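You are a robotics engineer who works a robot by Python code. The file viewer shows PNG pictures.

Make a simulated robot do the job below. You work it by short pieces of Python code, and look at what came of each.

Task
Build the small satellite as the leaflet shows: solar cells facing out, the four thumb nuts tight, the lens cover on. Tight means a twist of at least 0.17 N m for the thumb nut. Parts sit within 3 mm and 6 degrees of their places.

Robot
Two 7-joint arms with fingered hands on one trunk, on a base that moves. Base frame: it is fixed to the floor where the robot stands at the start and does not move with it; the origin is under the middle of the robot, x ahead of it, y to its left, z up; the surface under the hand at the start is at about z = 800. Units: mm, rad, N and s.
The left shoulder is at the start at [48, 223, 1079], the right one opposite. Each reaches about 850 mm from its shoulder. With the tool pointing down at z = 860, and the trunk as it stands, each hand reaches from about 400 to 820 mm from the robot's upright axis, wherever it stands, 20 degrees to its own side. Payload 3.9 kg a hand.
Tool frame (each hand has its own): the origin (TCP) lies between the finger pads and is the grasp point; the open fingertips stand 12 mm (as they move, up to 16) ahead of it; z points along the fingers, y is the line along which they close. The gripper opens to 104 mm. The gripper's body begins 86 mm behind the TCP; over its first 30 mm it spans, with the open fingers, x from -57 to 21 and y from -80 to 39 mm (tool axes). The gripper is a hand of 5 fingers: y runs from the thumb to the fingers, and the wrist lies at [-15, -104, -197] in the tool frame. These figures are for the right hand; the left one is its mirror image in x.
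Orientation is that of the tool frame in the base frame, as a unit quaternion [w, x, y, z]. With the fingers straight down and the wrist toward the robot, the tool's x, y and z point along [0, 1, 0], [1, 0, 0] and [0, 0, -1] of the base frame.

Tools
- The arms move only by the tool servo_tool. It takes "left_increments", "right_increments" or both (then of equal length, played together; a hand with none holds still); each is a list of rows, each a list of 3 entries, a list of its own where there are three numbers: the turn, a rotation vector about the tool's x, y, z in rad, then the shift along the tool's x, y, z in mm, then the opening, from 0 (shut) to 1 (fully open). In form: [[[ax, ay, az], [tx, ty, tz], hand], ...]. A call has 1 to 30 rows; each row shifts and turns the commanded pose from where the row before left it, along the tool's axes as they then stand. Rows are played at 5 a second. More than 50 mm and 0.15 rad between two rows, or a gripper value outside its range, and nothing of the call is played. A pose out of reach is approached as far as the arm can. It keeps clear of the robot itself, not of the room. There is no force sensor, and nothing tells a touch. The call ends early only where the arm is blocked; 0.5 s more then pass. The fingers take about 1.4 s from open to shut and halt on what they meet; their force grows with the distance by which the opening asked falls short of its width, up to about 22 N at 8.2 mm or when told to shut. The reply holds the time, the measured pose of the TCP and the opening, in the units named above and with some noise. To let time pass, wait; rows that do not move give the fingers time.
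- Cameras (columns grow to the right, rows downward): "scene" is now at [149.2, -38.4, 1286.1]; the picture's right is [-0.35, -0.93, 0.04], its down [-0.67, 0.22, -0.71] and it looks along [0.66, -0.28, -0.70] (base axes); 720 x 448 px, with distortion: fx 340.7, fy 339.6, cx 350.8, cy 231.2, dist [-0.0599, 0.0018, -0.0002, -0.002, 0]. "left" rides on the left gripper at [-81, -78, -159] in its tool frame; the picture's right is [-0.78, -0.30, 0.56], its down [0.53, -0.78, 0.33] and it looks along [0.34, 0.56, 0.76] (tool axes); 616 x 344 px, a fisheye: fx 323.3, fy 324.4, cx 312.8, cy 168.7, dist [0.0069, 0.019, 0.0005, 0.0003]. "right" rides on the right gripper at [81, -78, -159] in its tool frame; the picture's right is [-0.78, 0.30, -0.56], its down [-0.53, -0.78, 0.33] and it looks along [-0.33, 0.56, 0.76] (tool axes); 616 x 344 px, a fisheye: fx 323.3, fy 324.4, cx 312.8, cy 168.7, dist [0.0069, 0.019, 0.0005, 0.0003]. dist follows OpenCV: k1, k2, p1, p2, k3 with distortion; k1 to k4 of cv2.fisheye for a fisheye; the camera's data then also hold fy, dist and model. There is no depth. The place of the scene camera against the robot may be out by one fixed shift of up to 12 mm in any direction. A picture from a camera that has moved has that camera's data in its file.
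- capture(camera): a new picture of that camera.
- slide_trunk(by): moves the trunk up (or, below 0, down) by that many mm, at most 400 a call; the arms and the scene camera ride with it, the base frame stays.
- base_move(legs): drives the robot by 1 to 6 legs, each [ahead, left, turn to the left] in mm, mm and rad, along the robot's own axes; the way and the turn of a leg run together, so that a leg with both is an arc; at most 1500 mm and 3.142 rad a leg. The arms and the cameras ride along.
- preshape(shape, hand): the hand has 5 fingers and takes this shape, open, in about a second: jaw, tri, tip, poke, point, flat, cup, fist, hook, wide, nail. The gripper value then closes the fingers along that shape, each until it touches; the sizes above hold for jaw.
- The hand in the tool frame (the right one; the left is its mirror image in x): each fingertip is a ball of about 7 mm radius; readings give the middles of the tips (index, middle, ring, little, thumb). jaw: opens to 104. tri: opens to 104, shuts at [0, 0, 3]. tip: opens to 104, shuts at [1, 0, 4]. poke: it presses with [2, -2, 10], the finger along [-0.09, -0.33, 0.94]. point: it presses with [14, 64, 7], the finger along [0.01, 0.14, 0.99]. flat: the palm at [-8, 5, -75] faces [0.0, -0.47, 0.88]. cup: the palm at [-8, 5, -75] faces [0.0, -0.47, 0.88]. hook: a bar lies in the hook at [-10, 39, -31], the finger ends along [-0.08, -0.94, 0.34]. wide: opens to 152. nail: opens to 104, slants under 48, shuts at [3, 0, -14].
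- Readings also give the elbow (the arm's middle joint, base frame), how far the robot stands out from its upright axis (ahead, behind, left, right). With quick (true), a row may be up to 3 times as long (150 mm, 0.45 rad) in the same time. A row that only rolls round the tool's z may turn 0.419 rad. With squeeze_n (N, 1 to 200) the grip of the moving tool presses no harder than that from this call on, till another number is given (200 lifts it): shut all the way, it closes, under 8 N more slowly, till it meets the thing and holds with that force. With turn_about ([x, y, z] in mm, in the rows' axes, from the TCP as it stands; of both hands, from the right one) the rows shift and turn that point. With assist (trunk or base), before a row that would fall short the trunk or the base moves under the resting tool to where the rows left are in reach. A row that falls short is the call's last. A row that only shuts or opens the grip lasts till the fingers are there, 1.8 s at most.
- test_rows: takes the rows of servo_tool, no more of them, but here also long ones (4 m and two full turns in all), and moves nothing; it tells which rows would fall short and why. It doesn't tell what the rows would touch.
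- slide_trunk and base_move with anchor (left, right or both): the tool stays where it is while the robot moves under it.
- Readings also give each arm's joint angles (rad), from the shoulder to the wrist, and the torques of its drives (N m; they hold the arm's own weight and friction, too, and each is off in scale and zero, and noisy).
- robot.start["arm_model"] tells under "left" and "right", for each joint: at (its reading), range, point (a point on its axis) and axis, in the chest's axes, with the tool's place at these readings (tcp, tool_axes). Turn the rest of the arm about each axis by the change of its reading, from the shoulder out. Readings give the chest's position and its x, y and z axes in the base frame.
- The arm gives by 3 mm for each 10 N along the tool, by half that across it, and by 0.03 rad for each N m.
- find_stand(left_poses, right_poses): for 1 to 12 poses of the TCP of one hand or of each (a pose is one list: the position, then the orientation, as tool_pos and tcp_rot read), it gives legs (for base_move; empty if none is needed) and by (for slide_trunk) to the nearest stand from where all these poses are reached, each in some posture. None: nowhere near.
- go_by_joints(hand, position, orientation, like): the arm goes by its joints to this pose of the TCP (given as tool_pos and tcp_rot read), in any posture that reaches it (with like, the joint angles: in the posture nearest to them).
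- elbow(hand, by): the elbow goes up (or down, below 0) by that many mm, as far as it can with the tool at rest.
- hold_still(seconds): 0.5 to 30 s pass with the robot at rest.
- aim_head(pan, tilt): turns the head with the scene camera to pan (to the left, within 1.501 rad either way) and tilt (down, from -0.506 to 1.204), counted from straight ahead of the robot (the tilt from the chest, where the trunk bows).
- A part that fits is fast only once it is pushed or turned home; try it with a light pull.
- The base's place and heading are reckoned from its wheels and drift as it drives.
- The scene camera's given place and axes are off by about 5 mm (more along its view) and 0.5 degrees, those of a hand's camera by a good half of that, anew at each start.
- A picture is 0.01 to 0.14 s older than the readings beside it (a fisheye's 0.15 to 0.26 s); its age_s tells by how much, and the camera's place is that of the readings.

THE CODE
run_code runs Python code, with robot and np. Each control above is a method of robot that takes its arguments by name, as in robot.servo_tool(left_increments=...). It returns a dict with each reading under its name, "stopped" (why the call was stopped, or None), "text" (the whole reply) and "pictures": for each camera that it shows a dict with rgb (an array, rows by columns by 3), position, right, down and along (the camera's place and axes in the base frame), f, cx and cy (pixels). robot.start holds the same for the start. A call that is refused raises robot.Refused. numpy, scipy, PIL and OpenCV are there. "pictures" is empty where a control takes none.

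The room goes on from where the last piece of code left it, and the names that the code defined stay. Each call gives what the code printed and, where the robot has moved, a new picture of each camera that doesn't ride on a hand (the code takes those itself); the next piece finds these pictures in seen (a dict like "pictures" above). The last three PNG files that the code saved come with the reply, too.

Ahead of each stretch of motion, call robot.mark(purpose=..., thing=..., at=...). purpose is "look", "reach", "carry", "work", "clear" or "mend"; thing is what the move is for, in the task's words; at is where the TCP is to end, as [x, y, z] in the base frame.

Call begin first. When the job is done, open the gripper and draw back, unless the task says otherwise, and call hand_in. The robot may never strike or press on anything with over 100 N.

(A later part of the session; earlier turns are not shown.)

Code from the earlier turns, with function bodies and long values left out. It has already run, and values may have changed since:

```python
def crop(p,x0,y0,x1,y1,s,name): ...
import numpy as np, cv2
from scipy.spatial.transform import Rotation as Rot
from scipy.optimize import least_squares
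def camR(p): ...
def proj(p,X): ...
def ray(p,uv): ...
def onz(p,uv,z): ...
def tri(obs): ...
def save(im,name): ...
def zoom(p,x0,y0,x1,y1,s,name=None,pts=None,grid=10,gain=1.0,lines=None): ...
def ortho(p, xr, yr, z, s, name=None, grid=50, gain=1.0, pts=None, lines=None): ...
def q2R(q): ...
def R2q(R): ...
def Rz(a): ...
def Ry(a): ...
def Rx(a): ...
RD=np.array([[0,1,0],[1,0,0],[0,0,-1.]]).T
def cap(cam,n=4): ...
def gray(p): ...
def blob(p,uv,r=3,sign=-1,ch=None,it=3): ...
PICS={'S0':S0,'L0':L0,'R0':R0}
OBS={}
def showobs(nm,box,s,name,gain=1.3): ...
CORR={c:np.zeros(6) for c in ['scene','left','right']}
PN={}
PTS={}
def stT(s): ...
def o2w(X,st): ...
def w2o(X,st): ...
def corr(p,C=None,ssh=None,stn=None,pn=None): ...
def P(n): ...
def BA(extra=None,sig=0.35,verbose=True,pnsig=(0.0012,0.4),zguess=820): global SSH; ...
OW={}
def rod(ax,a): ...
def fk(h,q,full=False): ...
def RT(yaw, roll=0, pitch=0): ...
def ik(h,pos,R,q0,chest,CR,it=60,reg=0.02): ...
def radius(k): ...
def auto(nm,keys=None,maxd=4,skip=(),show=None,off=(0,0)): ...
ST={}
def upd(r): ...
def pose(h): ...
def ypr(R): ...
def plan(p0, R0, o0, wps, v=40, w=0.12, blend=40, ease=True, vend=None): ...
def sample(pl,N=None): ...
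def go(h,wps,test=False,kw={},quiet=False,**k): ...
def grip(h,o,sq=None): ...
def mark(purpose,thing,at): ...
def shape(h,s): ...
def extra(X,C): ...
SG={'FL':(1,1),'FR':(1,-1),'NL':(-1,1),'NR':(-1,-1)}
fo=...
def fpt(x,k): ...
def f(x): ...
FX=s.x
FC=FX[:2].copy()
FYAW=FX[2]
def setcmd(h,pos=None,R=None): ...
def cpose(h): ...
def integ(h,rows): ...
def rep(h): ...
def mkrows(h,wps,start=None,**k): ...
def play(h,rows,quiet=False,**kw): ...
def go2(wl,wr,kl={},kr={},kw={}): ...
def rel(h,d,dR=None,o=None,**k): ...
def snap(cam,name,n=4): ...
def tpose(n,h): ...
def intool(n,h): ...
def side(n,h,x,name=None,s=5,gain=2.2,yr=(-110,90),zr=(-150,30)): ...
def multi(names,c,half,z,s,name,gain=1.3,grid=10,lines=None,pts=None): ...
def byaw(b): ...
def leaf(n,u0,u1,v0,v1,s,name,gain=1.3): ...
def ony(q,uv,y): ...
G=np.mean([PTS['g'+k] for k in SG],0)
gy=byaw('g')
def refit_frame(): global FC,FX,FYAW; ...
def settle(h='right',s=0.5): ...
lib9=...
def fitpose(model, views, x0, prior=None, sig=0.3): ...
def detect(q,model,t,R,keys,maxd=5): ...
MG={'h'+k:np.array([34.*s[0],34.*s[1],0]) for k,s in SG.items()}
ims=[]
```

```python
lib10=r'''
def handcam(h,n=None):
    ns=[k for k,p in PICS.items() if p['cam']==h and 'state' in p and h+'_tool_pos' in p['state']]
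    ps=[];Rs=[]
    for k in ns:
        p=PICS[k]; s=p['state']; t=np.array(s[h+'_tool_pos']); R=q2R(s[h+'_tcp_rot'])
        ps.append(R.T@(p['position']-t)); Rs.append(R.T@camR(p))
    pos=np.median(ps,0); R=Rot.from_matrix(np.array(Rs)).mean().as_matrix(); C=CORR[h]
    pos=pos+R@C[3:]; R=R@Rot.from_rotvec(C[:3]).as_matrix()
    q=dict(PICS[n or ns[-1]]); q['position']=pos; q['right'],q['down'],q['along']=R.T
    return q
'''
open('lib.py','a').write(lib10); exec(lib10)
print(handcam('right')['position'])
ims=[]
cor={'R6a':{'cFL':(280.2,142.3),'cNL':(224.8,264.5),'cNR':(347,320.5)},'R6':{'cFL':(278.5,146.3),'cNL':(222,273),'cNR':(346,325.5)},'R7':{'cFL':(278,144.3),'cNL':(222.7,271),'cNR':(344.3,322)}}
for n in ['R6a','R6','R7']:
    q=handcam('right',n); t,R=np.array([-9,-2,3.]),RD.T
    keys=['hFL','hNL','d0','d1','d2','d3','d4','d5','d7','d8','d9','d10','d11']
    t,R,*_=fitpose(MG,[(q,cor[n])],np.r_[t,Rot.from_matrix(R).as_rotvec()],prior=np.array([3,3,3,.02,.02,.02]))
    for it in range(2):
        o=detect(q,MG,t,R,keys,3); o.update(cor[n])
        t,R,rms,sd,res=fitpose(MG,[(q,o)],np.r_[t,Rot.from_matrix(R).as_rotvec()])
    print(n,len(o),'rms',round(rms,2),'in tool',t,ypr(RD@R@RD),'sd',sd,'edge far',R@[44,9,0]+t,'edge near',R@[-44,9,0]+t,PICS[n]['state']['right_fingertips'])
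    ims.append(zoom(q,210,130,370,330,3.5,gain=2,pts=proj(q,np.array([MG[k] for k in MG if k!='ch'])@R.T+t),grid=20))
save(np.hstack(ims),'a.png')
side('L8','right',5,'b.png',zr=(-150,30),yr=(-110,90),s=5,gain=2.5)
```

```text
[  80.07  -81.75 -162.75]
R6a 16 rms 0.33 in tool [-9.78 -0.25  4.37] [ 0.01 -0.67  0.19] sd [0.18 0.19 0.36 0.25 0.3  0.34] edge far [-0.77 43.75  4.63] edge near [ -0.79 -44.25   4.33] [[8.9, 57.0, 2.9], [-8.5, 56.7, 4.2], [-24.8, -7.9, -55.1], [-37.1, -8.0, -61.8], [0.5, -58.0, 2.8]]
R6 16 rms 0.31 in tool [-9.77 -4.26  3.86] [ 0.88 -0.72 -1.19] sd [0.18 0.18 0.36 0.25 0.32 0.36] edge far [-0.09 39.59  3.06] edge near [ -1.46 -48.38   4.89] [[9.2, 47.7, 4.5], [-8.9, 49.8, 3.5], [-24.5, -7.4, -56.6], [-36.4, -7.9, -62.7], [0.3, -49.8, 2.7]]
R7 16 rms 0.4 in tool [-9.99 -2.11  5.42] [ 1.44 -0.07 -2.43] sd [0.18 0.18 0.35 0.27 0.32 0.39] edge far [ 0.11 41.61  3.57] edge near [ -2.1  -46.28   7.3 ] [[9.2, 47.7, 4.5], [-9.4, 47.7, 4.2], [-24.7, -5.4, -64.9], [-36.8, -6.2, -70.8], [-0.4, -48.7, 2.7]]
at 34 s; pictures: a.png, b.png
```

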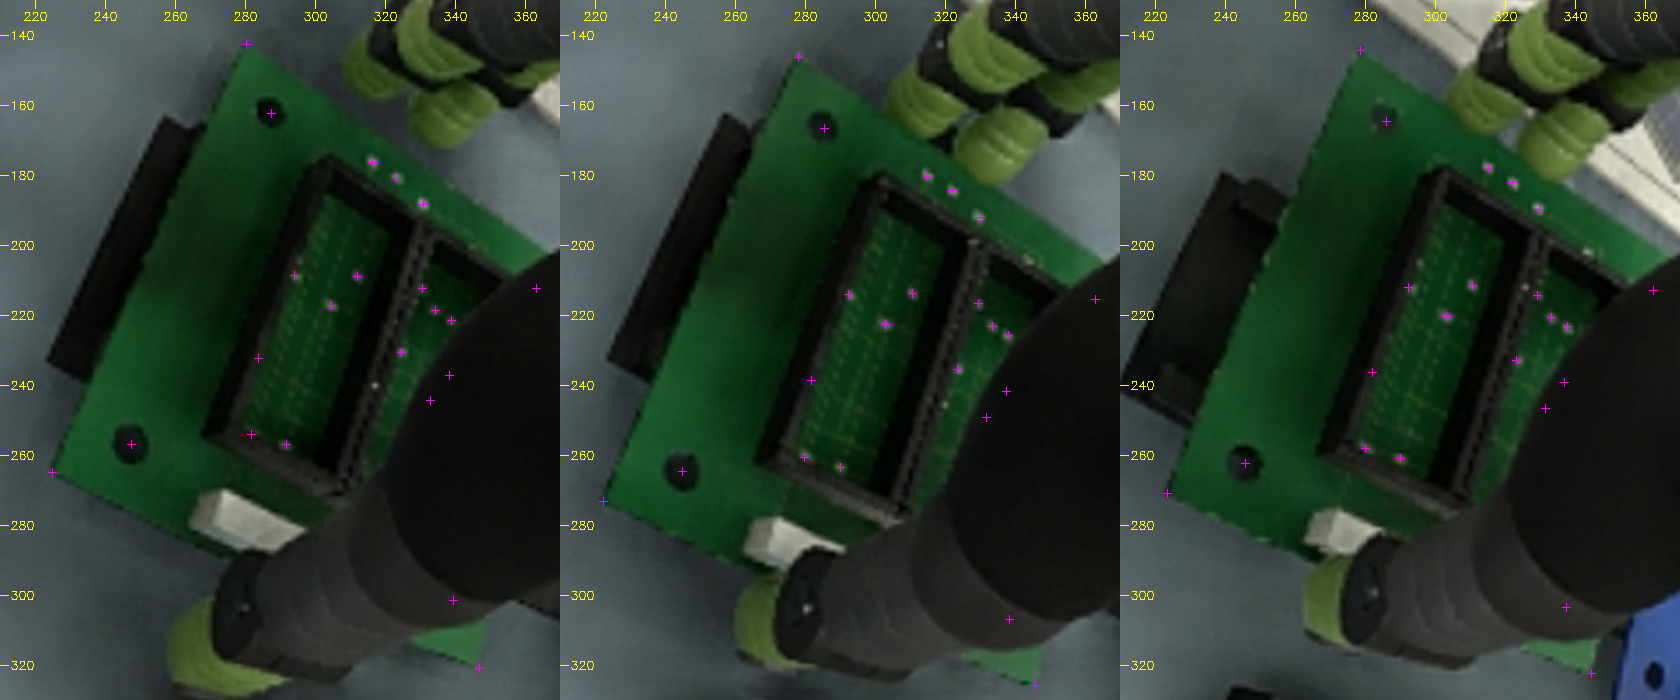

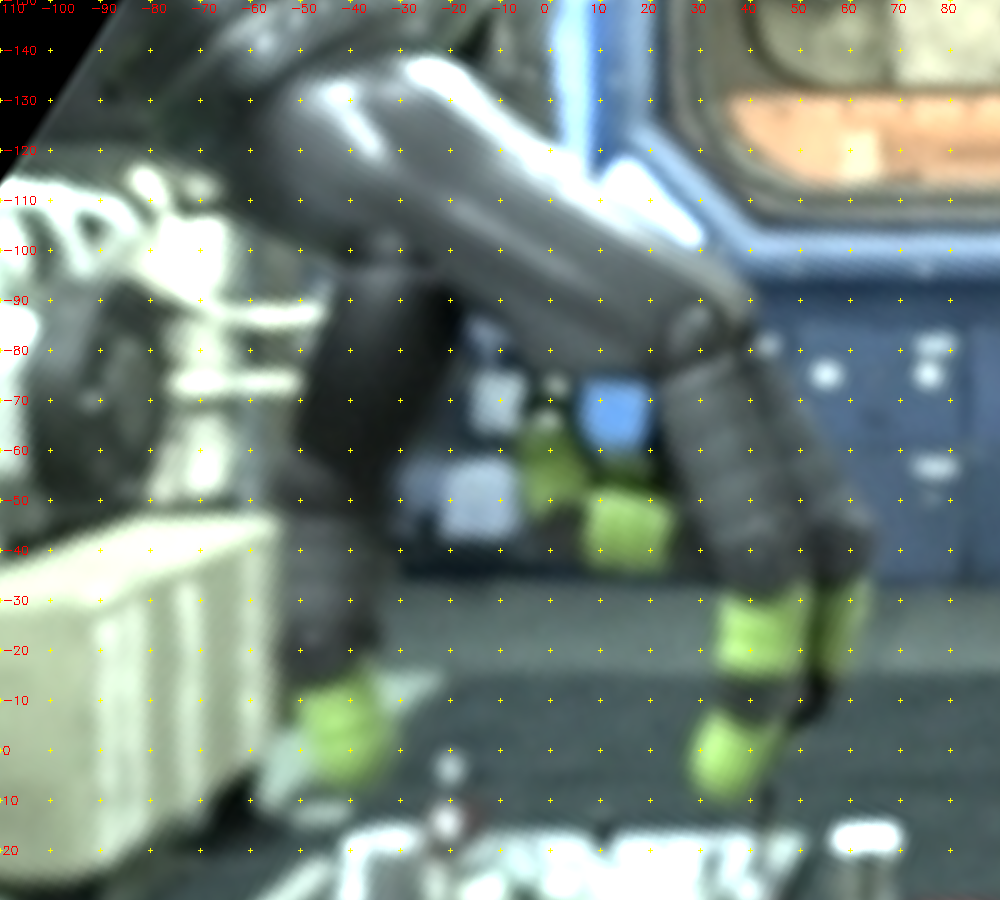

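```python
keysfix=[k for k in PTS if not(k[0]=='g')]
auto('R8',keysfix); auto('S8',keysfix); auto('R6a',['bNL','bNR']); 
for k in [('S8','bNL'),('R8','bNL'),('R8','bNR'),('R8','rNR'),('S8','rFR')]: OBS.pop(k,None)
OBS={k:v for k,v in OBS.items() if k[0]!='R6a'}
sol=BA(extra,pnsig=(0.0018,0.5))
print('table corner',tri([(P('S2'),(614.3,322.3)),(P('R2'),(145,244.3)),(P('S0'),(668,253.7))]))
print('fan foot',tri([(P('R8'),(86.3,120.5)),(P('S8'),proj(P('S8'),[456,-315.5,810]))]))
t,R=np.array([587,-306.5,810.5]),Rz(1.3)
vs=[(P('R8'),detect(P('R8'),MG,t,R,['hFL','hFR','hNL','hNR','d0','d1','d4','d5','d9','d10','d11','d12'],3)),(P('S8'),detect(P('S8'),MG,t,R,['hFL','hFR','hNL','hNR'],3))]
G2,GR,rms,sd,res=fitpose(MG,vs,np.r_[t,0,0,0.02]); print(G2,Rot.from_matrix(GR).as_euler('ZXY',degrees=True),rms,sd)
fo['R8']={'tNL':(239.5,256.3),'tFL':(277.5,166.3),'cFL':(223.3,205.3),'cFR':(281,238.2),'cNR':(257.2,299.3),'oNL':(174.7,277.3),'oFL':(250.7,130.5)}
refit_frame(); print([ (k,np.round(proj(P('R8'),fpt(FX,k))-uv,1)) for k,uv in fo['R8'].items()])
```

```text
R8 [('bFL', [0.0, 0.2]), ('bFR', [0.1, 0.1]), ('bNR', [1.0, 0.3]), ('fan1', [0.2, 0.2]), ('rFL', [0.1, -0.1]), ('rFR', [-0.1, -0.5]), ('rNR', [0.3, -0.2]), ('sp2a', [0.3, 0.3]), ('sp3a', [0.1, 0.1]), ('sp3b', [0.2, 0.2]), ('sp4a', [0.2, -0.1]), ('sp4b', [0.4, 0.2]), ('sp5a', [0.0, -0.1]), ('sp5b', [0.1, 0.3]), ('tFL', [0.1, -0.4]), ('tube2', [-0.1, -0.3])]
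S8 [('bFL', [-0.1, 0.1]), ('bFR', [0.1, 0.0]), ('bNL', [1.8, 3.0]), ('fan1', [-0.0, -0.1]), ('fan2', [-0.1, 0.1]), ('n1', [0.0, -0.0]), ('n2', [-0.0, -0.0]), ('rFL', [-0.1, -0.1]), ('rNR', [0.0, 0.1]), ('sp1a', [0.1, -0.0]), ('sp1b', [-0.1, 0.0]), ('sp2a', [0.0, 0.1]), ('sp2b', [-0.0, 0.0]), ('sp3a', [-0.1, 0.0]), ('sp3b', [0.0, -0.0]), ('sp4a', [-0.0, 0.0]), ('sp4b', [-0.2, 0.0]), ('sp5a', [-0.2, -0.0]), ('sp5b', [-0.0, -0.1]), ('tNL', [-0.0, 0.1]), ('tNR', [-0.1, -0.0]), ('tube1', [0.5, -0.3]), ('tube2', [-0.3, -0.2]), ('n3', [0.1, -0.0]), ('n4', [-0.1, 0.0])]
R6a [('bNL', [-0.1, -0.9])]
cost 48.04381679000711 nobs 330
scene rot mrad [-7.06 -7.95  4.24] t [-0.78  0.71  6.72]
left rot mrad [-2.76 -2.35 -2.31] t [ 0.75 -0.13 -2.27]
right rot mrad [-0.85  2.98  5.12] t [ 0.5   1.03 -3.92]
ssh [-2.16  3.05 -6.71] {0: array([0., 0., 0.]), 1: array([-0.6 , -1.54,  0.04])}
L0 rms 0.17 pn [ 0.1  -0.78  0.02  0.14  0.03  0.01] []
L2 rms 0.14 pn [-0.03  1.01  0.66 -0.1  -0.07 -0.1 ] []
L5 rms 0.26 pn [-0.28  0.03  0.15  0.05  0.06  0.09] []
R0 rms 0.13 pn [ 0.68 -0.99 -0.01 -0.05 -0.05 -0.  ] []
R2 rms 0.12 pn [-0.53 -0.42 -0.19 -0.03 -0.11  0.06] []
R3 rms 0.15 pn [-0.16  2.2   0.36 -0.43  0.37  0.02] []
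R4 rms 0.20 pn [-1.71 -2.31  0.55  0.58 -0.12  0.21] []
R5 rms 0.42 pn [ 1.14  0.88 -1.05 -0.09 -0.12 -0.32] [('gFR', [-1.3, -0.0])]
R8 rms 0.12 pn [ 0.64  0.1  -0.74 -0.05 -0.    0.08] []
S0 rms 0.13 pn [ 0.19  0.07 -0.15 -0.09  0.08  0.11] []
S1 rms 0.20 pn [ 0.65  0.28  0.11 -0.   -0.06  0.08] [('tube1', [0.6, -0.8])]
S2 rms 0.13 pn [ 0.07 -0.01 -0.05  0.07 -0.   -0.06] []
S3 rms 0.14 pn [ 0.12 -0.11  0.14  0.03  0.   -0.08] []
S4 rms 0.12 pn [ 0.08 -0.21  0.18 -0.04  0.   -0.04] []
S5 rms 0.15 pn [ 0.13  0.01 -0.1   0.04  0.03 -0.04] []
S8 rms 0.11 pn [ 0.02 -0.1  -0.07 -0.03 -0.04 -0.01] []
table corner (array([ 319.84, -821.42,  797.95]), [[-0.34, 0.49], [0.53, -0.96], [0.71, 0.2]])
fan foot (array([ 461.74, -313.86,  801.7 ]), [[0.09, 0.33], [-0.16, -0.12]])
[ 587.32 -306.56  810.91] [ 0.48 -1.25 -0.21] 0.1352947266796883 [0.84 0.35 0.98 0.45 0.37 0.24]
frame [ 428.62 -507.14   -0.08  808.96  921.67  901.33   59.65] 0.42035867276708877
[('tNL', array([-0.5, -0. ])), ('tFL', array([ 0.8, -0.6])), ('cFL', array([0.4, 0.5])), ('cFR', array([-0.6,  0.4])), ('cNR', array([0. , 0.5])), ('oNL', array([ 0.3, -0.1])), ('oFL', array([-0.6, -0. ]))]
at 34 s; pictures: none, as the robot has not moved
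```

```python
tg=np.array([G2[0],G2[1]+9,810.3])
mark('mend','green board',tg)
go('right',[([FC[0]+10,FC[1]+30,960],None,0.7),([tg[0]-12,tg[1]-8,945],RT(0.6),0.95),([tg[0],tg[1],870],),([tg[0],tg[1],816],None,None,18)],blend=35)
settle(); snap('right','R9a')
def held(n,h,model,keys,t,R,extra_o={},maxd=4,pr=np.array([4,4,4,.03,.03,.03]),show=None,box=(200,120,380,340),s=5):
    q=handcam(h,n)
    for it in range(3):
        o=detect(q,model,t,R,keys,maxd if it==0 else 2.5); o.update(extra_o)
        t,R,rms,sd,res=fitpose(model,[(q,o)],np.r_[t,Rot.from_matrix(R).as_rotvec()],prior=pr)
    print(n,len(o),'rms',round(rms,2),'in tool',t,ypr(RD@R@RD),'sd',sd)
    if show: zoom(q,*box,s,show,gain=2,pts=proj(q,np.array([model[k] for k in model if k!='ch'])@R.T+t),grid=20)
    return t,R,o
gk=['hFL','hNL','d0','d1','d2','d3','d4','d5','d7','d8','d9','d10','d11']
p,Rt=pose('right')
t,R,o=held('R9a','right',MG,gk,Rt.T@(G2-p),Rt.T@GR,show='a.png')
print('expected',Rt.T@(G2-p),'world',p+Rt@t)
```

```text
right t 36.8 pos [ 586.79 -297.43  816.  ] ypr [ 0.81 -0.08  0.24] w 96.1 meas-cmd [-0.53  0.12  0.  ] [-0.08  0.24  0.21] stopped None q [1.569, 0.035, -1.588, 1.307, 0.815, -1.34, 1.354]
right t 37.3 pos [ 586.79 -297.53  816.2 ] ypr [ 0.81 -0.08  0.24] w 96.1 meas-cmd [-0.53  0.02  0.2 ] [-0.08  0.24  0.21] stopped None q [1.569, 0.035, -1.588, 1.307, 0.815, -1.34, 1.353]
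R9a 13 rms 0.31 in tool [-9.46  0.4   3.34] [-0.4  -1.58  0.08] sd [0.33 0.35 0.7  0.31 0.43 0.66]
expected [-9.02  0.42  5.3 ] world [ 587.31 -306.99  812.87]
at 37 s; pictures: scene, a.png
```

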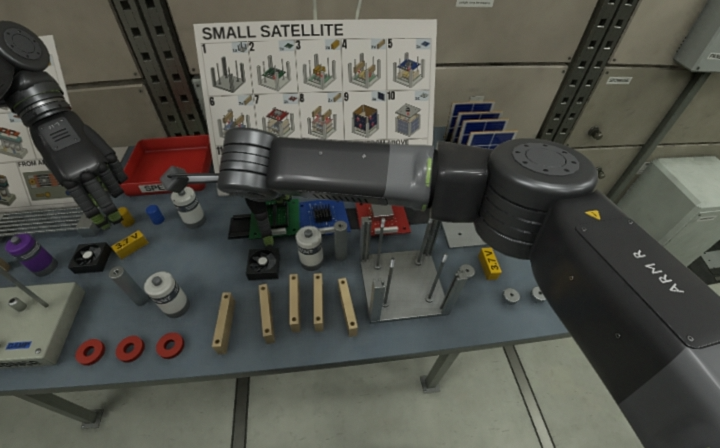

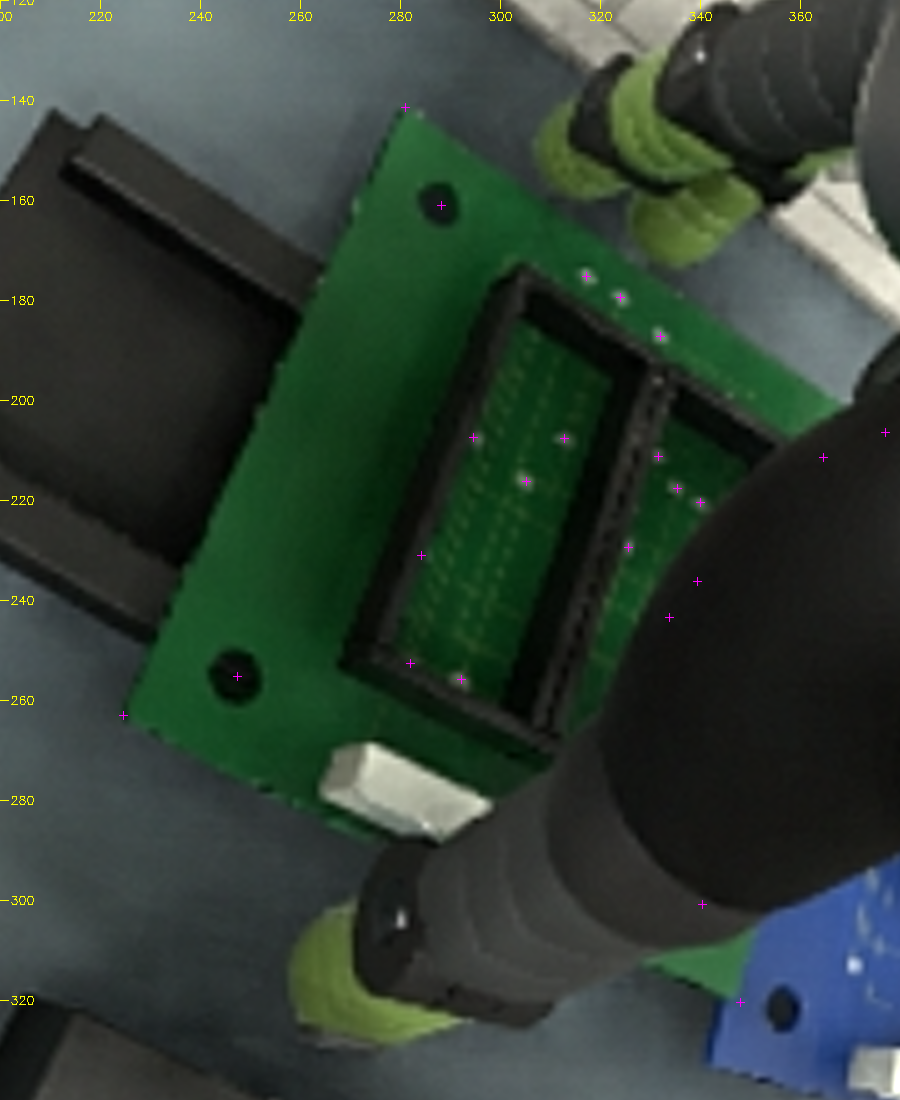

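```python
go('right',[([tg[0]+0.5,tg[1],810.0],RT(0.6,0,-1),0.95,8)])
print(ST['right_fingertips'],ST['right_joint torques'])
grip('right',0.6,sq=8); settle()
snap('right','R9'); print(ST['right_fingertips'])
t,R,o=held('R9','right',MG,gk,np.array([-9.4,-2.5,-1.5]),R,show='a.png')
print('edges',R@[44,9,0]+t,R@[-44,9,0]+t)
```

```text
right t 38.0 pos [ 587.59 -297.53  809.4 ] ypr [ 0.81 -0.09 -1.21] w 95.7 meas-cmd [-0.23  0.02 -0.6 ] [-0.09 -0.22  0.21] stopped None q [1.557, 0.04, -1.599, 1.321, 0.78, -1.332, 1.379]
[[9.1, 55.8, 4.1], [-8.8, 55.6, 3.8], [-24.5, -6.5, -55.3], [-36.0, -9.2, -62.4], [-0.4, -56.9, 2.4]] [16.05, -1.3, 5.76, 1.01, -0.48, 0.23, 0.14]
right t 38.7 pos [ 588.69 -297.13  810.9 ] ypr [ 0.98  0.07 -1.05] w 80.5 meas-cmd [0.87 0.42 0.9 ] [ 0.07 -0.05  0.38] stopped None q [1.557, 0.038, -1.597, 1.318, 0.782, -1.33, 1.375]
[[9.5, 48.0, 4.1], [-8.9, 47.1, 3.9], [-24.5, -6.5, -55.3], [-36.0, -9.2, -62.4], [0.3, -52.6, 1.1]]
right t 39.2 pos [ 588.09 -297.93  812.4 ] ypr [ 0.65  0.08 -1.05] w 80.7 meas-cmd [ 0.27 -0.38  2.4 ] [ 0.08 -0.05  0.05] stopped None q [1.559, 0.038, -1.597, 1.318, 0.784, -1.332, 1.375]
[[8.6, 45.8, 4.6], [-8.9, 47.1, 3.9], [-24.9, -8.1, -60.8], [-34.7, -8.2, -65.9], [-0.5, -50.3, 3.1]]
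R9 13 rms 0.33 in tool [-9.49 -2.98 -2.64] [ 1.43 -1.09  0.15] sd [0.33 0.33 0.66 0.28 0.43 0.68]
edges [ 0.6  40.78 -2.35] [ -1.59 -47.19  -2.59]
at 39 s; pictures: scene, a.png
```

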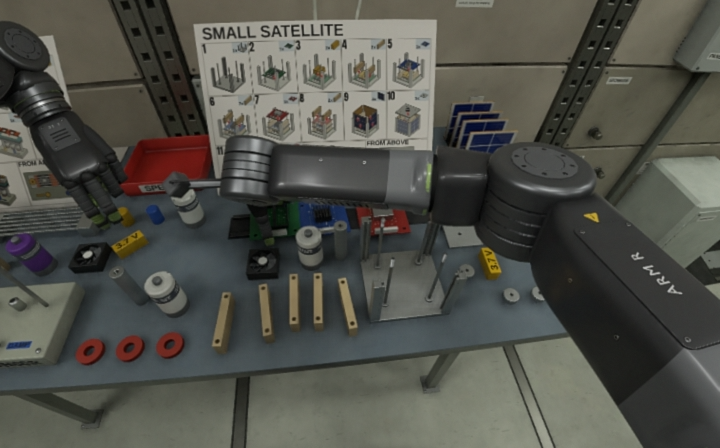

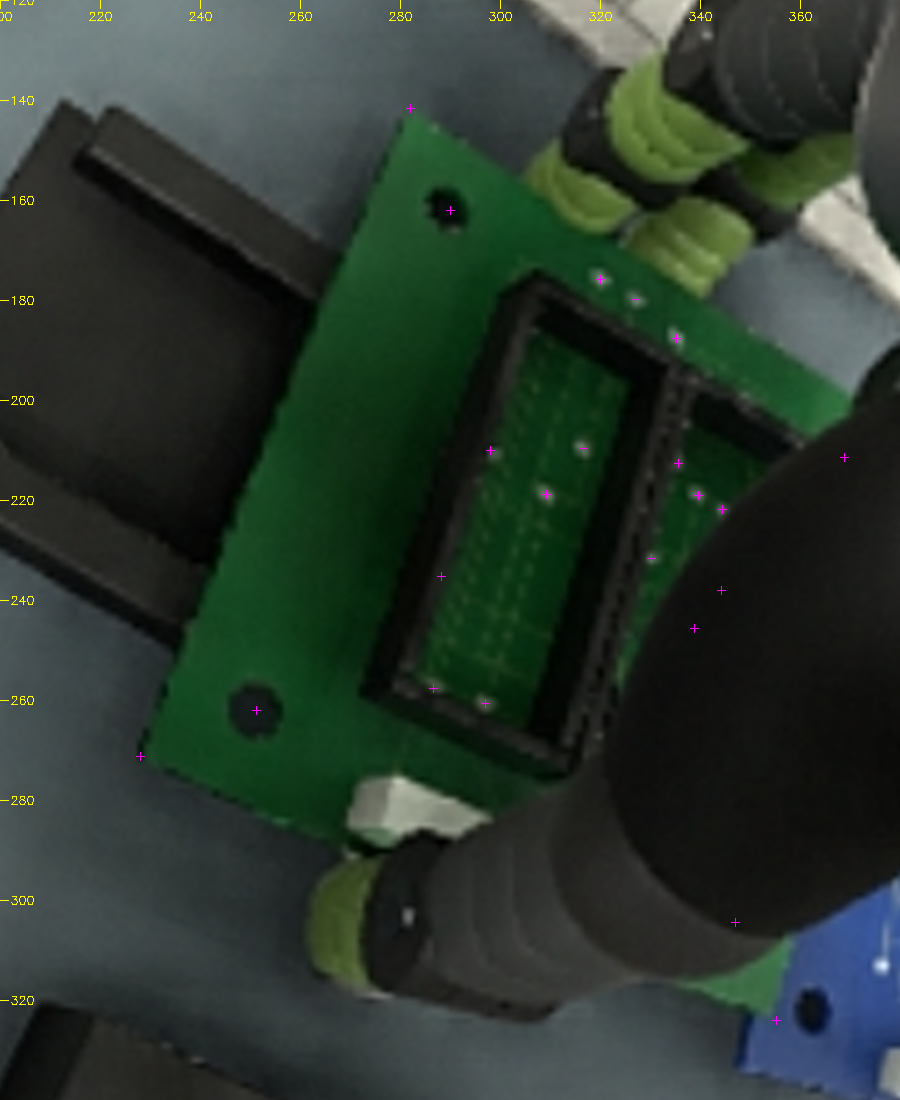

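```python
mark('carry','green board',[FC[0],FC[1]+9,865])
go('right',[([tg[0]+0.5,tg[1],840],None,None,15)]); settle()
snap('right','R10'); print(ST['right_fingertips'])
t,R,o=held('R10','right',MG,gk,t,R,show='a.png')
print('edges',R@[44,9,0]+t,R@[-44,9,0]+t)
```

```text
right t 40.3 pos [ 588.19 -296.43  839.8 ] ypr [ 0.81  0.24 -0.89] w 80.1 meas-cmd [ 0.37  1.12 -0.2 ] [0.24 0.11 0.21] stopped None q [1.607, 0.044, -1.576, 1.333, 0.833, -1.361, 1.358]
right t 40.8 pos [ 588.29 -296.53  839.5 ] ypr [ 0.65  0.08 -0.89] w 80.1 meas-cmd [ 0.47  1.02 -0.5 ] [0.07 0.11 0.05] stopped None q [1.607, 0.044, -1.576, 1.332, 0.831, -1.361, 1.358]
[[8.4, 47.4, 3.3], [-8.9, 47.1, 3.9], [-25.8, -5.1, -64.8], [-37.0, -4.4, -70.2], [-0.4, -49.7, 2.7]]
R10 13 rms 0.48 in tool [-8.73 -2.52 -4.91] [ 1.75 -1.93 -0.67] sd [0.47 0.46 0.9  0.38 0.58 0.73]
edges [ 1.62 41.18 -5.12] [ -1.1  -46.78  -4.09]
at 41 s; pictures: scene, a.png
```

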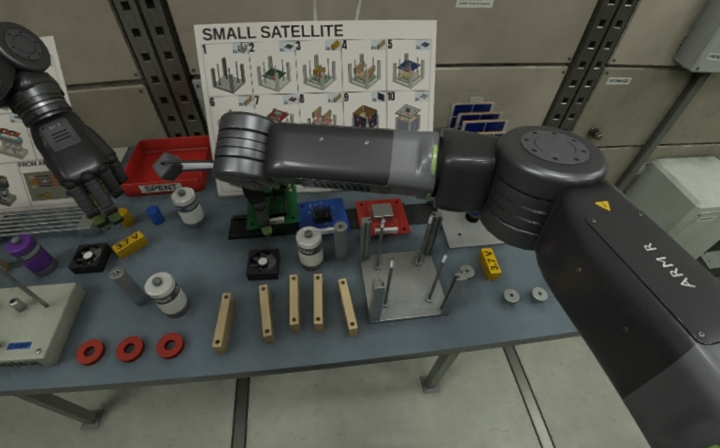

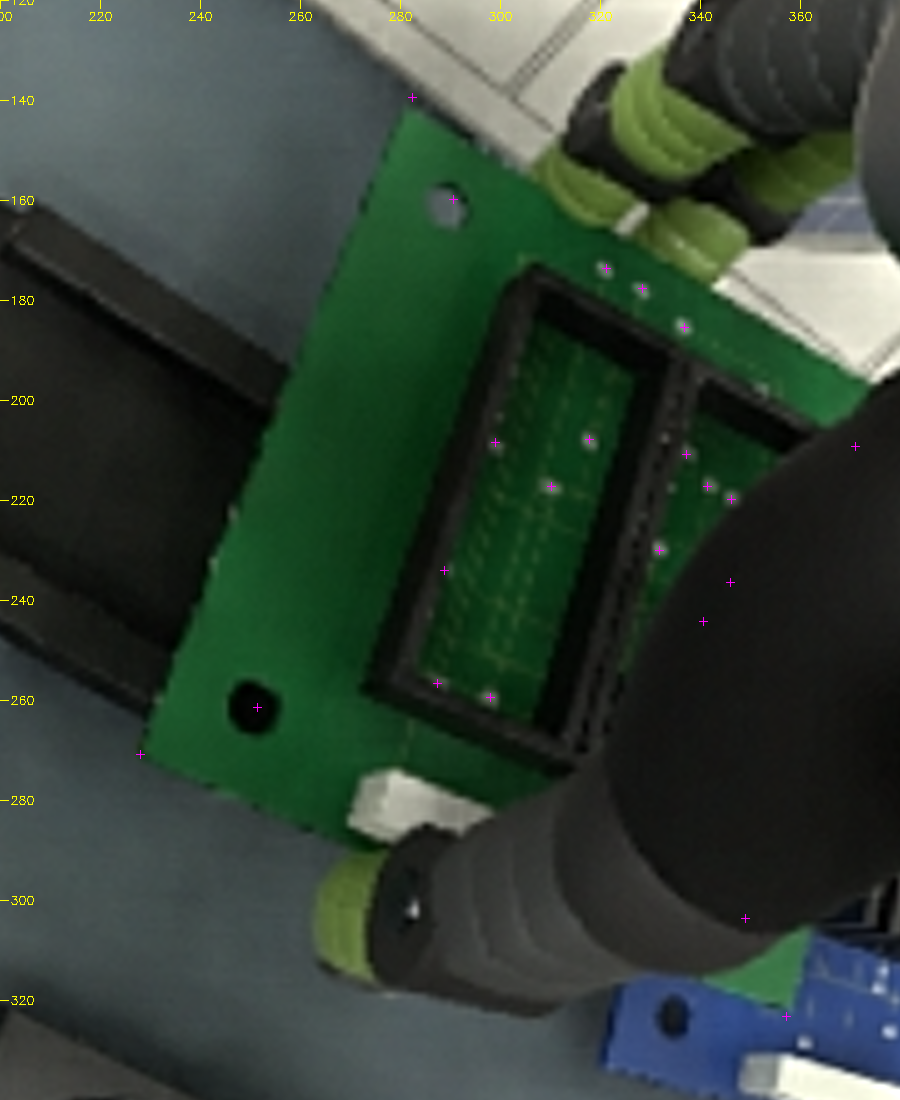

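```python
p,Rc=cpose('right')
Rg=RT(FYAW-1.5)
tgt=np.array([FC[0],FC[1],0])-Rg@t; tgt[2]=932
go('right',[([p[0]-10,p[1]-4,945],None,None,35),([tgt[0],tgt[1],948],Rg,None,35),(tgt,None,None,12)],blend=35); settle()
snap('right','R11'); snap('scene','S11'); snap('left','L11'); print(ST['right_fingertips'])
zoom(PICS['R11'],160,110,400,344,5.5,'a.png',gain=1.8); zoom(PICS['S11'],345,170,485,330,8,'b.png',gain=1.8); side('L11','right',5,'c.png',zr=(-110,60),yr=(-90,90),s=5,gain=2.5)
```

```text
right t 43.8 pos [ 431.1  -500.14  932.1 ] ypr [-1.37 -0.16 -0.  ] w 79.4 meas-cmd [-0.29 -1.66  0.1 ] [-0.16  0.    0.21] stopped None q [1.733, 0.738, -1.398, 2.3, 1.059, -1.689, 1.51]
right t 44.3 pos [ 431.2  -500.34  932.1 ] ypr [-1.37 -0.16 -0.  ] w 79.4 meas-cmd [-0.19 -1.86  0.1 ] [-0.16  0.    0.21] stopped None q [1.733, 0.738, -1.398, 2.3, 1.059, -1.689, 1.51]
[[8.4, 47.4, 3.3], [-8.8, 45.9, 3.8], [-25.8, -5.1, -64.8], [-37.0, -4.4, -70.2], [0.1, -50.0, 2.5]]
at 44 s; pictures: scene, a.png, b.png, c.png
```

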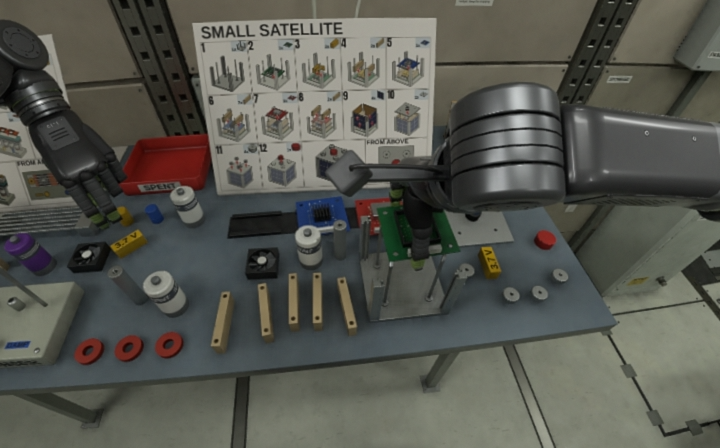

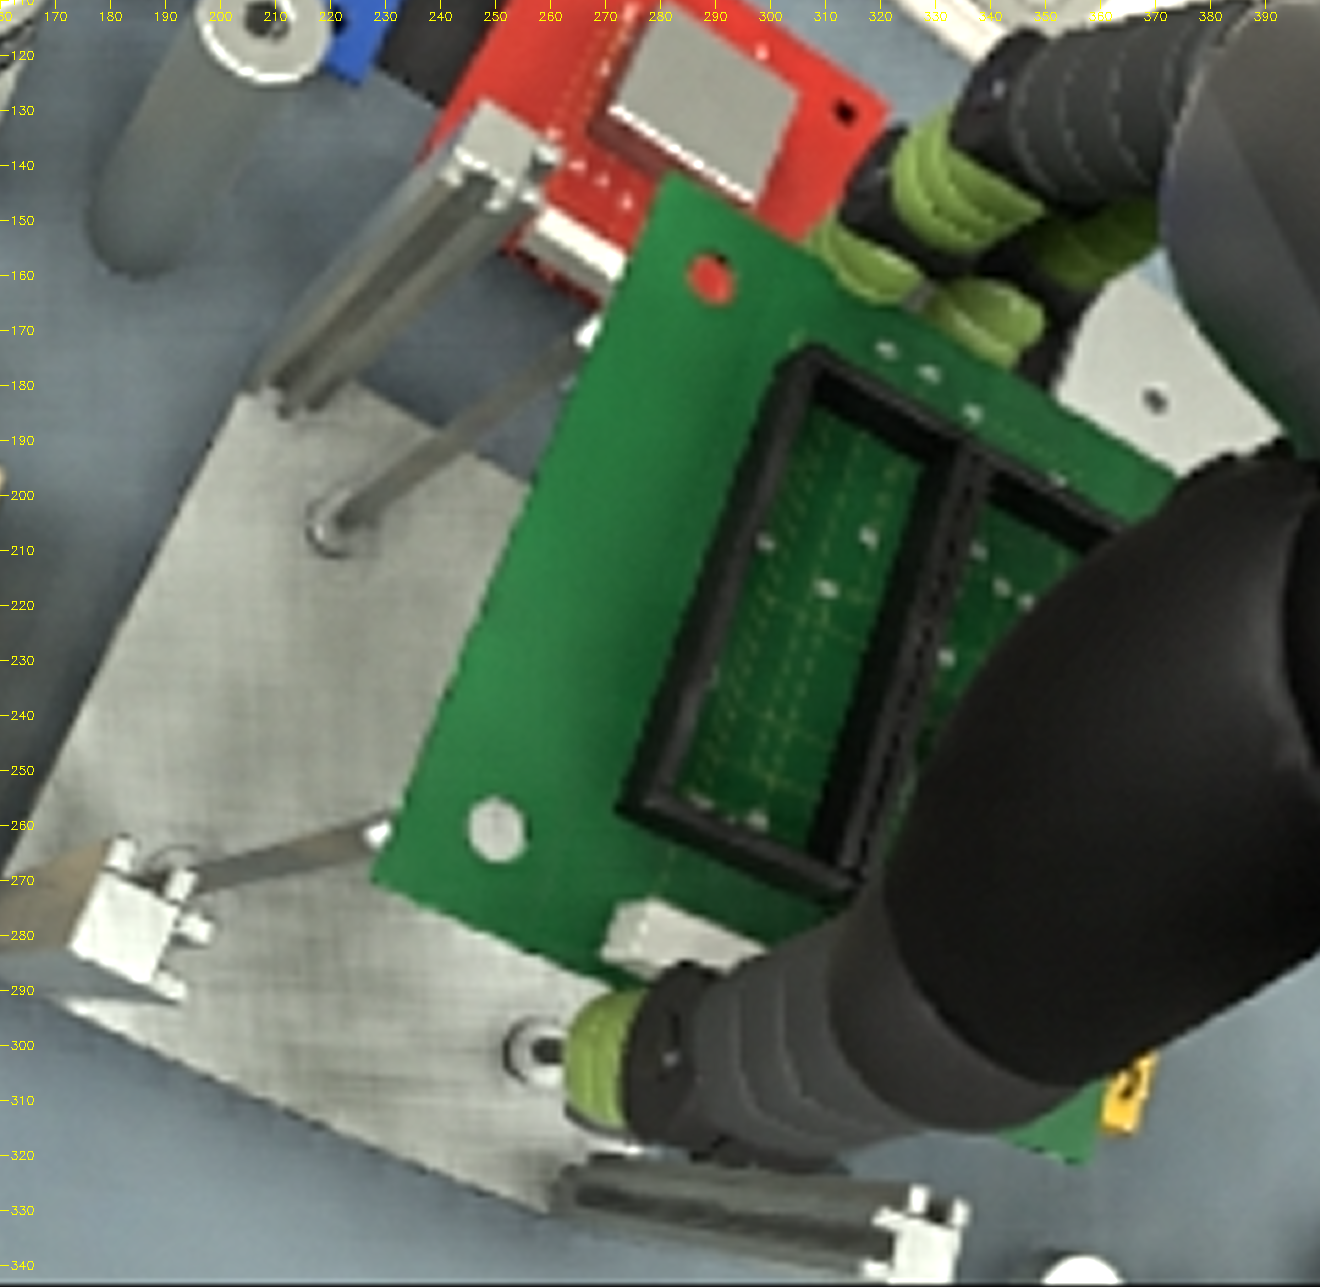

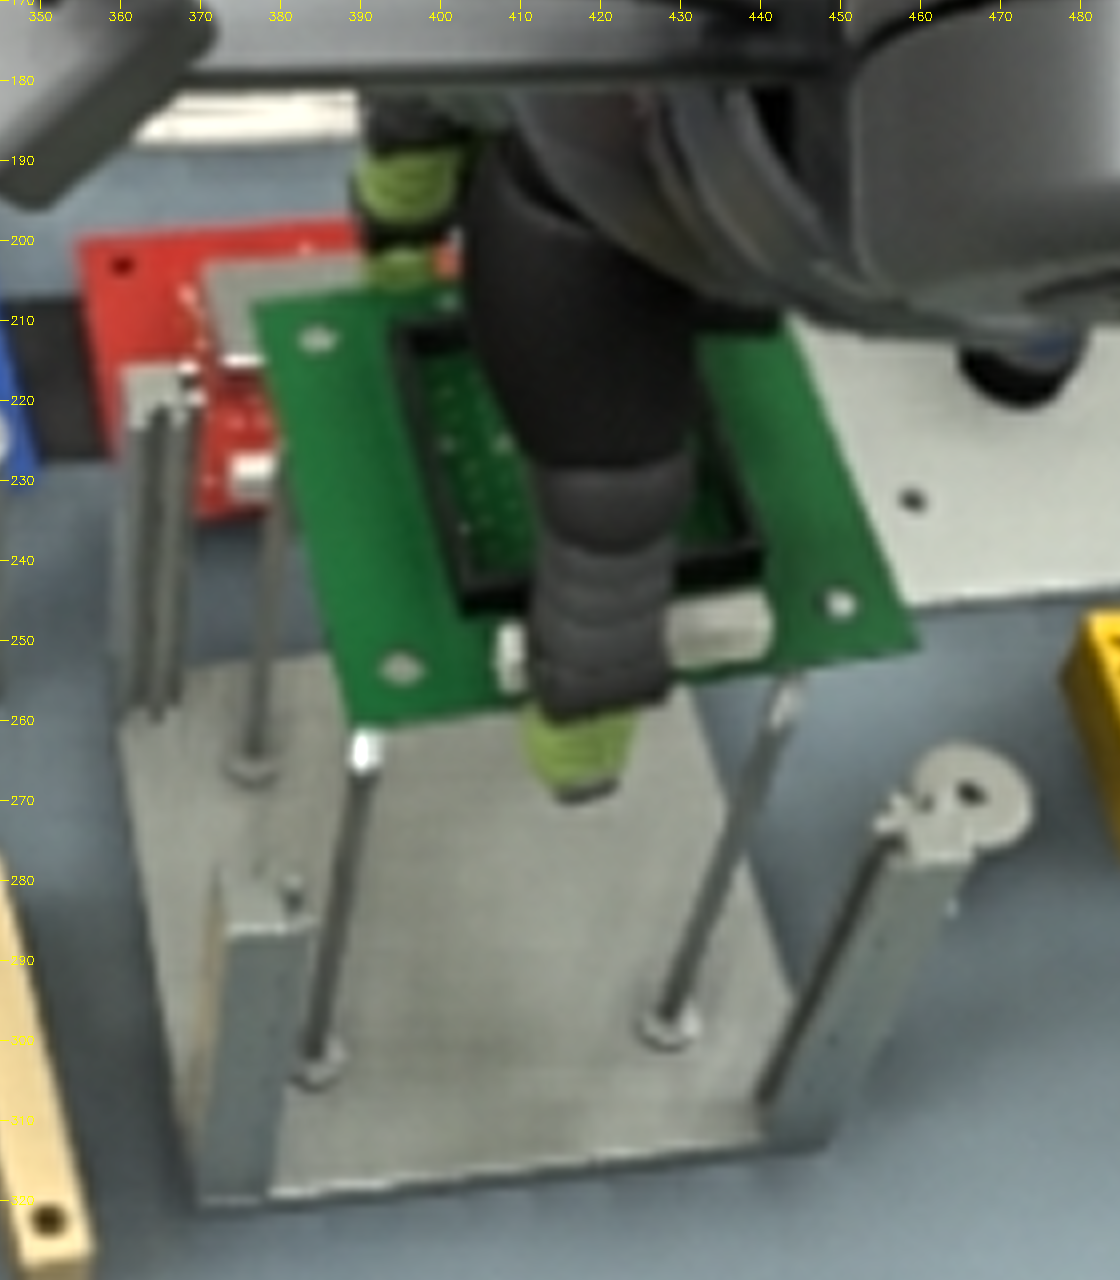

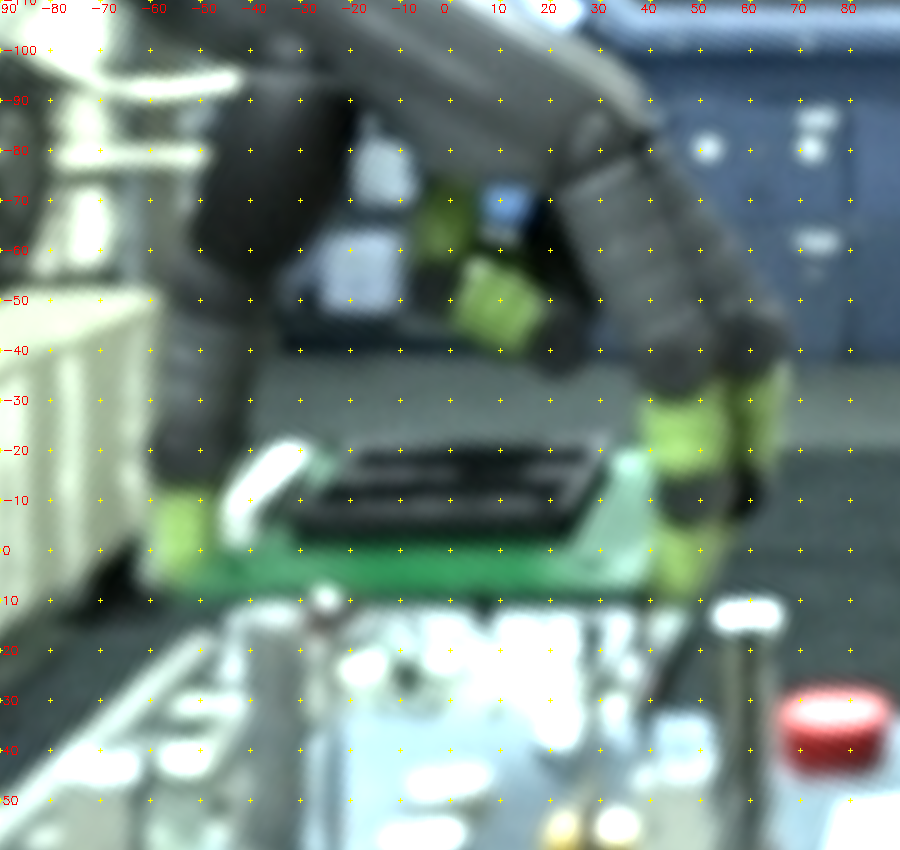

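```python
lib11=r'''
MOVED={'gFL','gFR','gNL','gNR'}
def localize(n,fobs={},skip=(),maxd=3,pn=(0.003,1.0),quiet=False):
    import io,contextlib
    PN.pop(n,None)
    for k in [k for k in OBS if k[0]==n]: del OBS[k]
    with contextlib.redirect_stdout(io.StringIO()): auto(n,[k for k in PTS if k not in MOVED and k not in skip],maxd=maxd)
    ks=[k for (a,k) in OBS if a==n]
    X=np.array([PTS[k] for k in ks]+[fpt(FX,k) for k in fobs]); U=np.array([OBS[(n,k)] for k in ks]+list(fobs.values()))
    w=np.array([OW.get(k,1.) for k in ks]+[0.7]*len(fobs))
    for k in ks: del OBS[(n,k)]
    if len(X)==0: print(n,'no features'); return
    def f(x): return np.r_[((proj(corr(PICS[n],pn=x),X)-U)*w[:,None]/0.25).ravel(),x[:3]/pn[0],x[3:]/pn[1]]
    s=least_squares(f,np.zeros(6),loss='cauchy',f_scale=2,x_scale=[1e-3]*3+[1]*3); PN[n]=s.x
    e=proj(P(n),X)-U; nm=ks+list(fobs)
    if not quiet: print(n,'loc',len(X),'med %.2f'%np.median(np.hypot(*e.T)),s.x*[1e3,1e3,1e3,1,1,1],[(k,np.round(v,1).tolist()) for k,v in zip(nm,e) if np.hypot(*v)>0.7 or k in fobs])
def eul(R): return Rot.from_matrix(R).as_euler('ZXY',degrees=True)
def retarget(h,t,R,tt,Rt):
    # new commanded pose that takes the held thing from (t,R) to (tt,Rt)
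    p,Rc=cpose(h); D=Rt@R.T
    return tt+D@(p-t), D@Rc
'''
open('lib.py','a').write(lib11); exec(lib11)
localize('R11',{'oFL':(248,128.3),'oNL':(172.3,282.5),'cFL':(221,205.7),'cNR':(258.5,301)})
localize('S11',{'cFL':(376.3,265.2),'cNR':(428.3,297.6),'cNL':(384.3,302.3),'oNL':(373,286.5),'oFL':(360.5,216)})
oR={'hFL':(289.2,160.8),'hNL':(250.3,260.8),'cFL':(281.3,141),'cNL':(227.3,270),'cNR':(357.8,321.3)}
oR['hFL']=blob(PICS['R11'],oR['hFL'],6.5,1,ch=0); oR['hNL']=blob(PICS['R11'],oR['hNL'],8,1,ch=0)
oS={'hFL':(384.6,212.3),'hNL':(395.1,253.5),'hNR':(450,245.4),'cFL':(376.3,208.3),'cNL':(389,261),'cNR':(460,251)}
for k in ['hFL','hNL','hNR']: oS[k]=blob(PICS['S11'],oS[k],3.5,1,ch=0)
tw,Rw,rms,sd,res=fitpose(MG,[(P('R11'),oR),(P('S11'),oS)],[FC[0],FC[1],937,0,0,0])
oR.update(detect(P('R11'),MG,tw,Rw,['d0','d1','d2','d3','d4','d5','d7','d8','d9','d11'],2))
tw,Rw,rms,sd,res=fitpose(MG,[(P('R11'),oR),(P('S11'),oS)],[FC[0],FC[1],937,0,0,0])
print(tw,eul(Rw),rms,sd); print(res.T); print('offset',tw[:2]-FC)
```

```text
R11 loc 19 med 0.21 [-0.36  0.44  0.89 -0.71  0.35 -0.79] [('oFL', [-0.4, -0.1]), ('oNL', [0.2, -0.0]), ('cFL', [0.7, -0.1]), ('cNR', [-0.8, 0.2])]
S11 loc 29 med 0.14 [ 0.06 -0.06 -0.2   0.   -0.08 -0.13] [('rFR', [2.4, 0.5]), ('cFL', [0.1, -0.1]), ('cNR', [-0.1, 0.1]), ('cNL', [-0.4, 0.2]), ('oNL', [0.4, 0.2]), ('oFL', [-0.3, -0.1])]
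[ 429.17 -510.6   934.39] [ 0.36 -4.94 -1.67] 0.3474399394979276 [0.15 0.14 0.27 0.3  0.26 0.1 ]
[[ 0.66  0.61  0.45  0.25  0.35  0.09 -0.41  0.23 -0.23 -0.83 -0.38 -0.81 -0.27 -0.33 -0.12  0.23  0.29 -0.22 -0.1  -0.07  0.49]
 [-0.   -0.23 -0.04  0.17  0.41  0.33 -0.18  0.07  0.1  -0.21 -0.02  0.32 -0.25 -0.18 -0.01 -0.26 -0.04 -0.26 -0.52  0.52 -0.36]]
offset [ 0.54 -3.46]
at 44 s; pictures: none, as the robot has not moved
```

```python
Rt_=Rot.from_euler('ZXY',[FYAW,-4.0,-0.8],degrees=True).as_matrix()
pc,Rc=retarget('right',tw,Rw,np.array([FC[0],FC[1],tw[2]-4.5]),Rt_)
go('right',[(pc,Rc,None,6)]); settle()
snap('right','R12'); snap('scene','S12')
def fobs_pred(n,keys): return {k:proj(P(n),fpt(FX,k)) for k in keys}
localize('R12'); localize('S12')
fk_=['tFL','tNL','tNR','tFR','cFL','cNL','cNR','oFL','oNL']
zoom(PICS['R12'],160,110,400,344,5.5,'a.png',gain=1.8,pts=list(fobs_pred('R12',fk_).values())); zoom(PICS['S12'],355,190,475,310,10,'b.png',gain=1.8,pts=list(fobs_pred('S12',fk_).values()))
```

```text
right t 45.3 pos [ 431.7  -495.94  926.8 ] ypr [-2.11  0.63  0.82] w 79.4 meas-cmd [ 0.78 -0.94 -0.86] [-0.28 -0.07 -0.01] stopped None q [1.721, 0.728, -1.4, 2.292, 1.058, -1.686, 1.531]
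right t 45.8 pos [ 431.6  -495.84  926.8 ] ypr [-2.11  0.63  0.82] w 79.4 meas-cmd [ 0.68 -0.84 -0.86] [-0.28 -0.07 -0.01] stopped None q [1.721, 0.728, -1.4, 2.292, 1.058, -1.686, 1.531]
R12 loc 4 med 0.15 [ 0.41  3.64 -4.72 -0.67 -0.91 -0.79] []
S12 loc 23 med 0.10 [ 0.07 -0.59 -0.21 -0.23 -0.12 -0.23] []
at 46 s; pictures: scene, a.png, b.png
```

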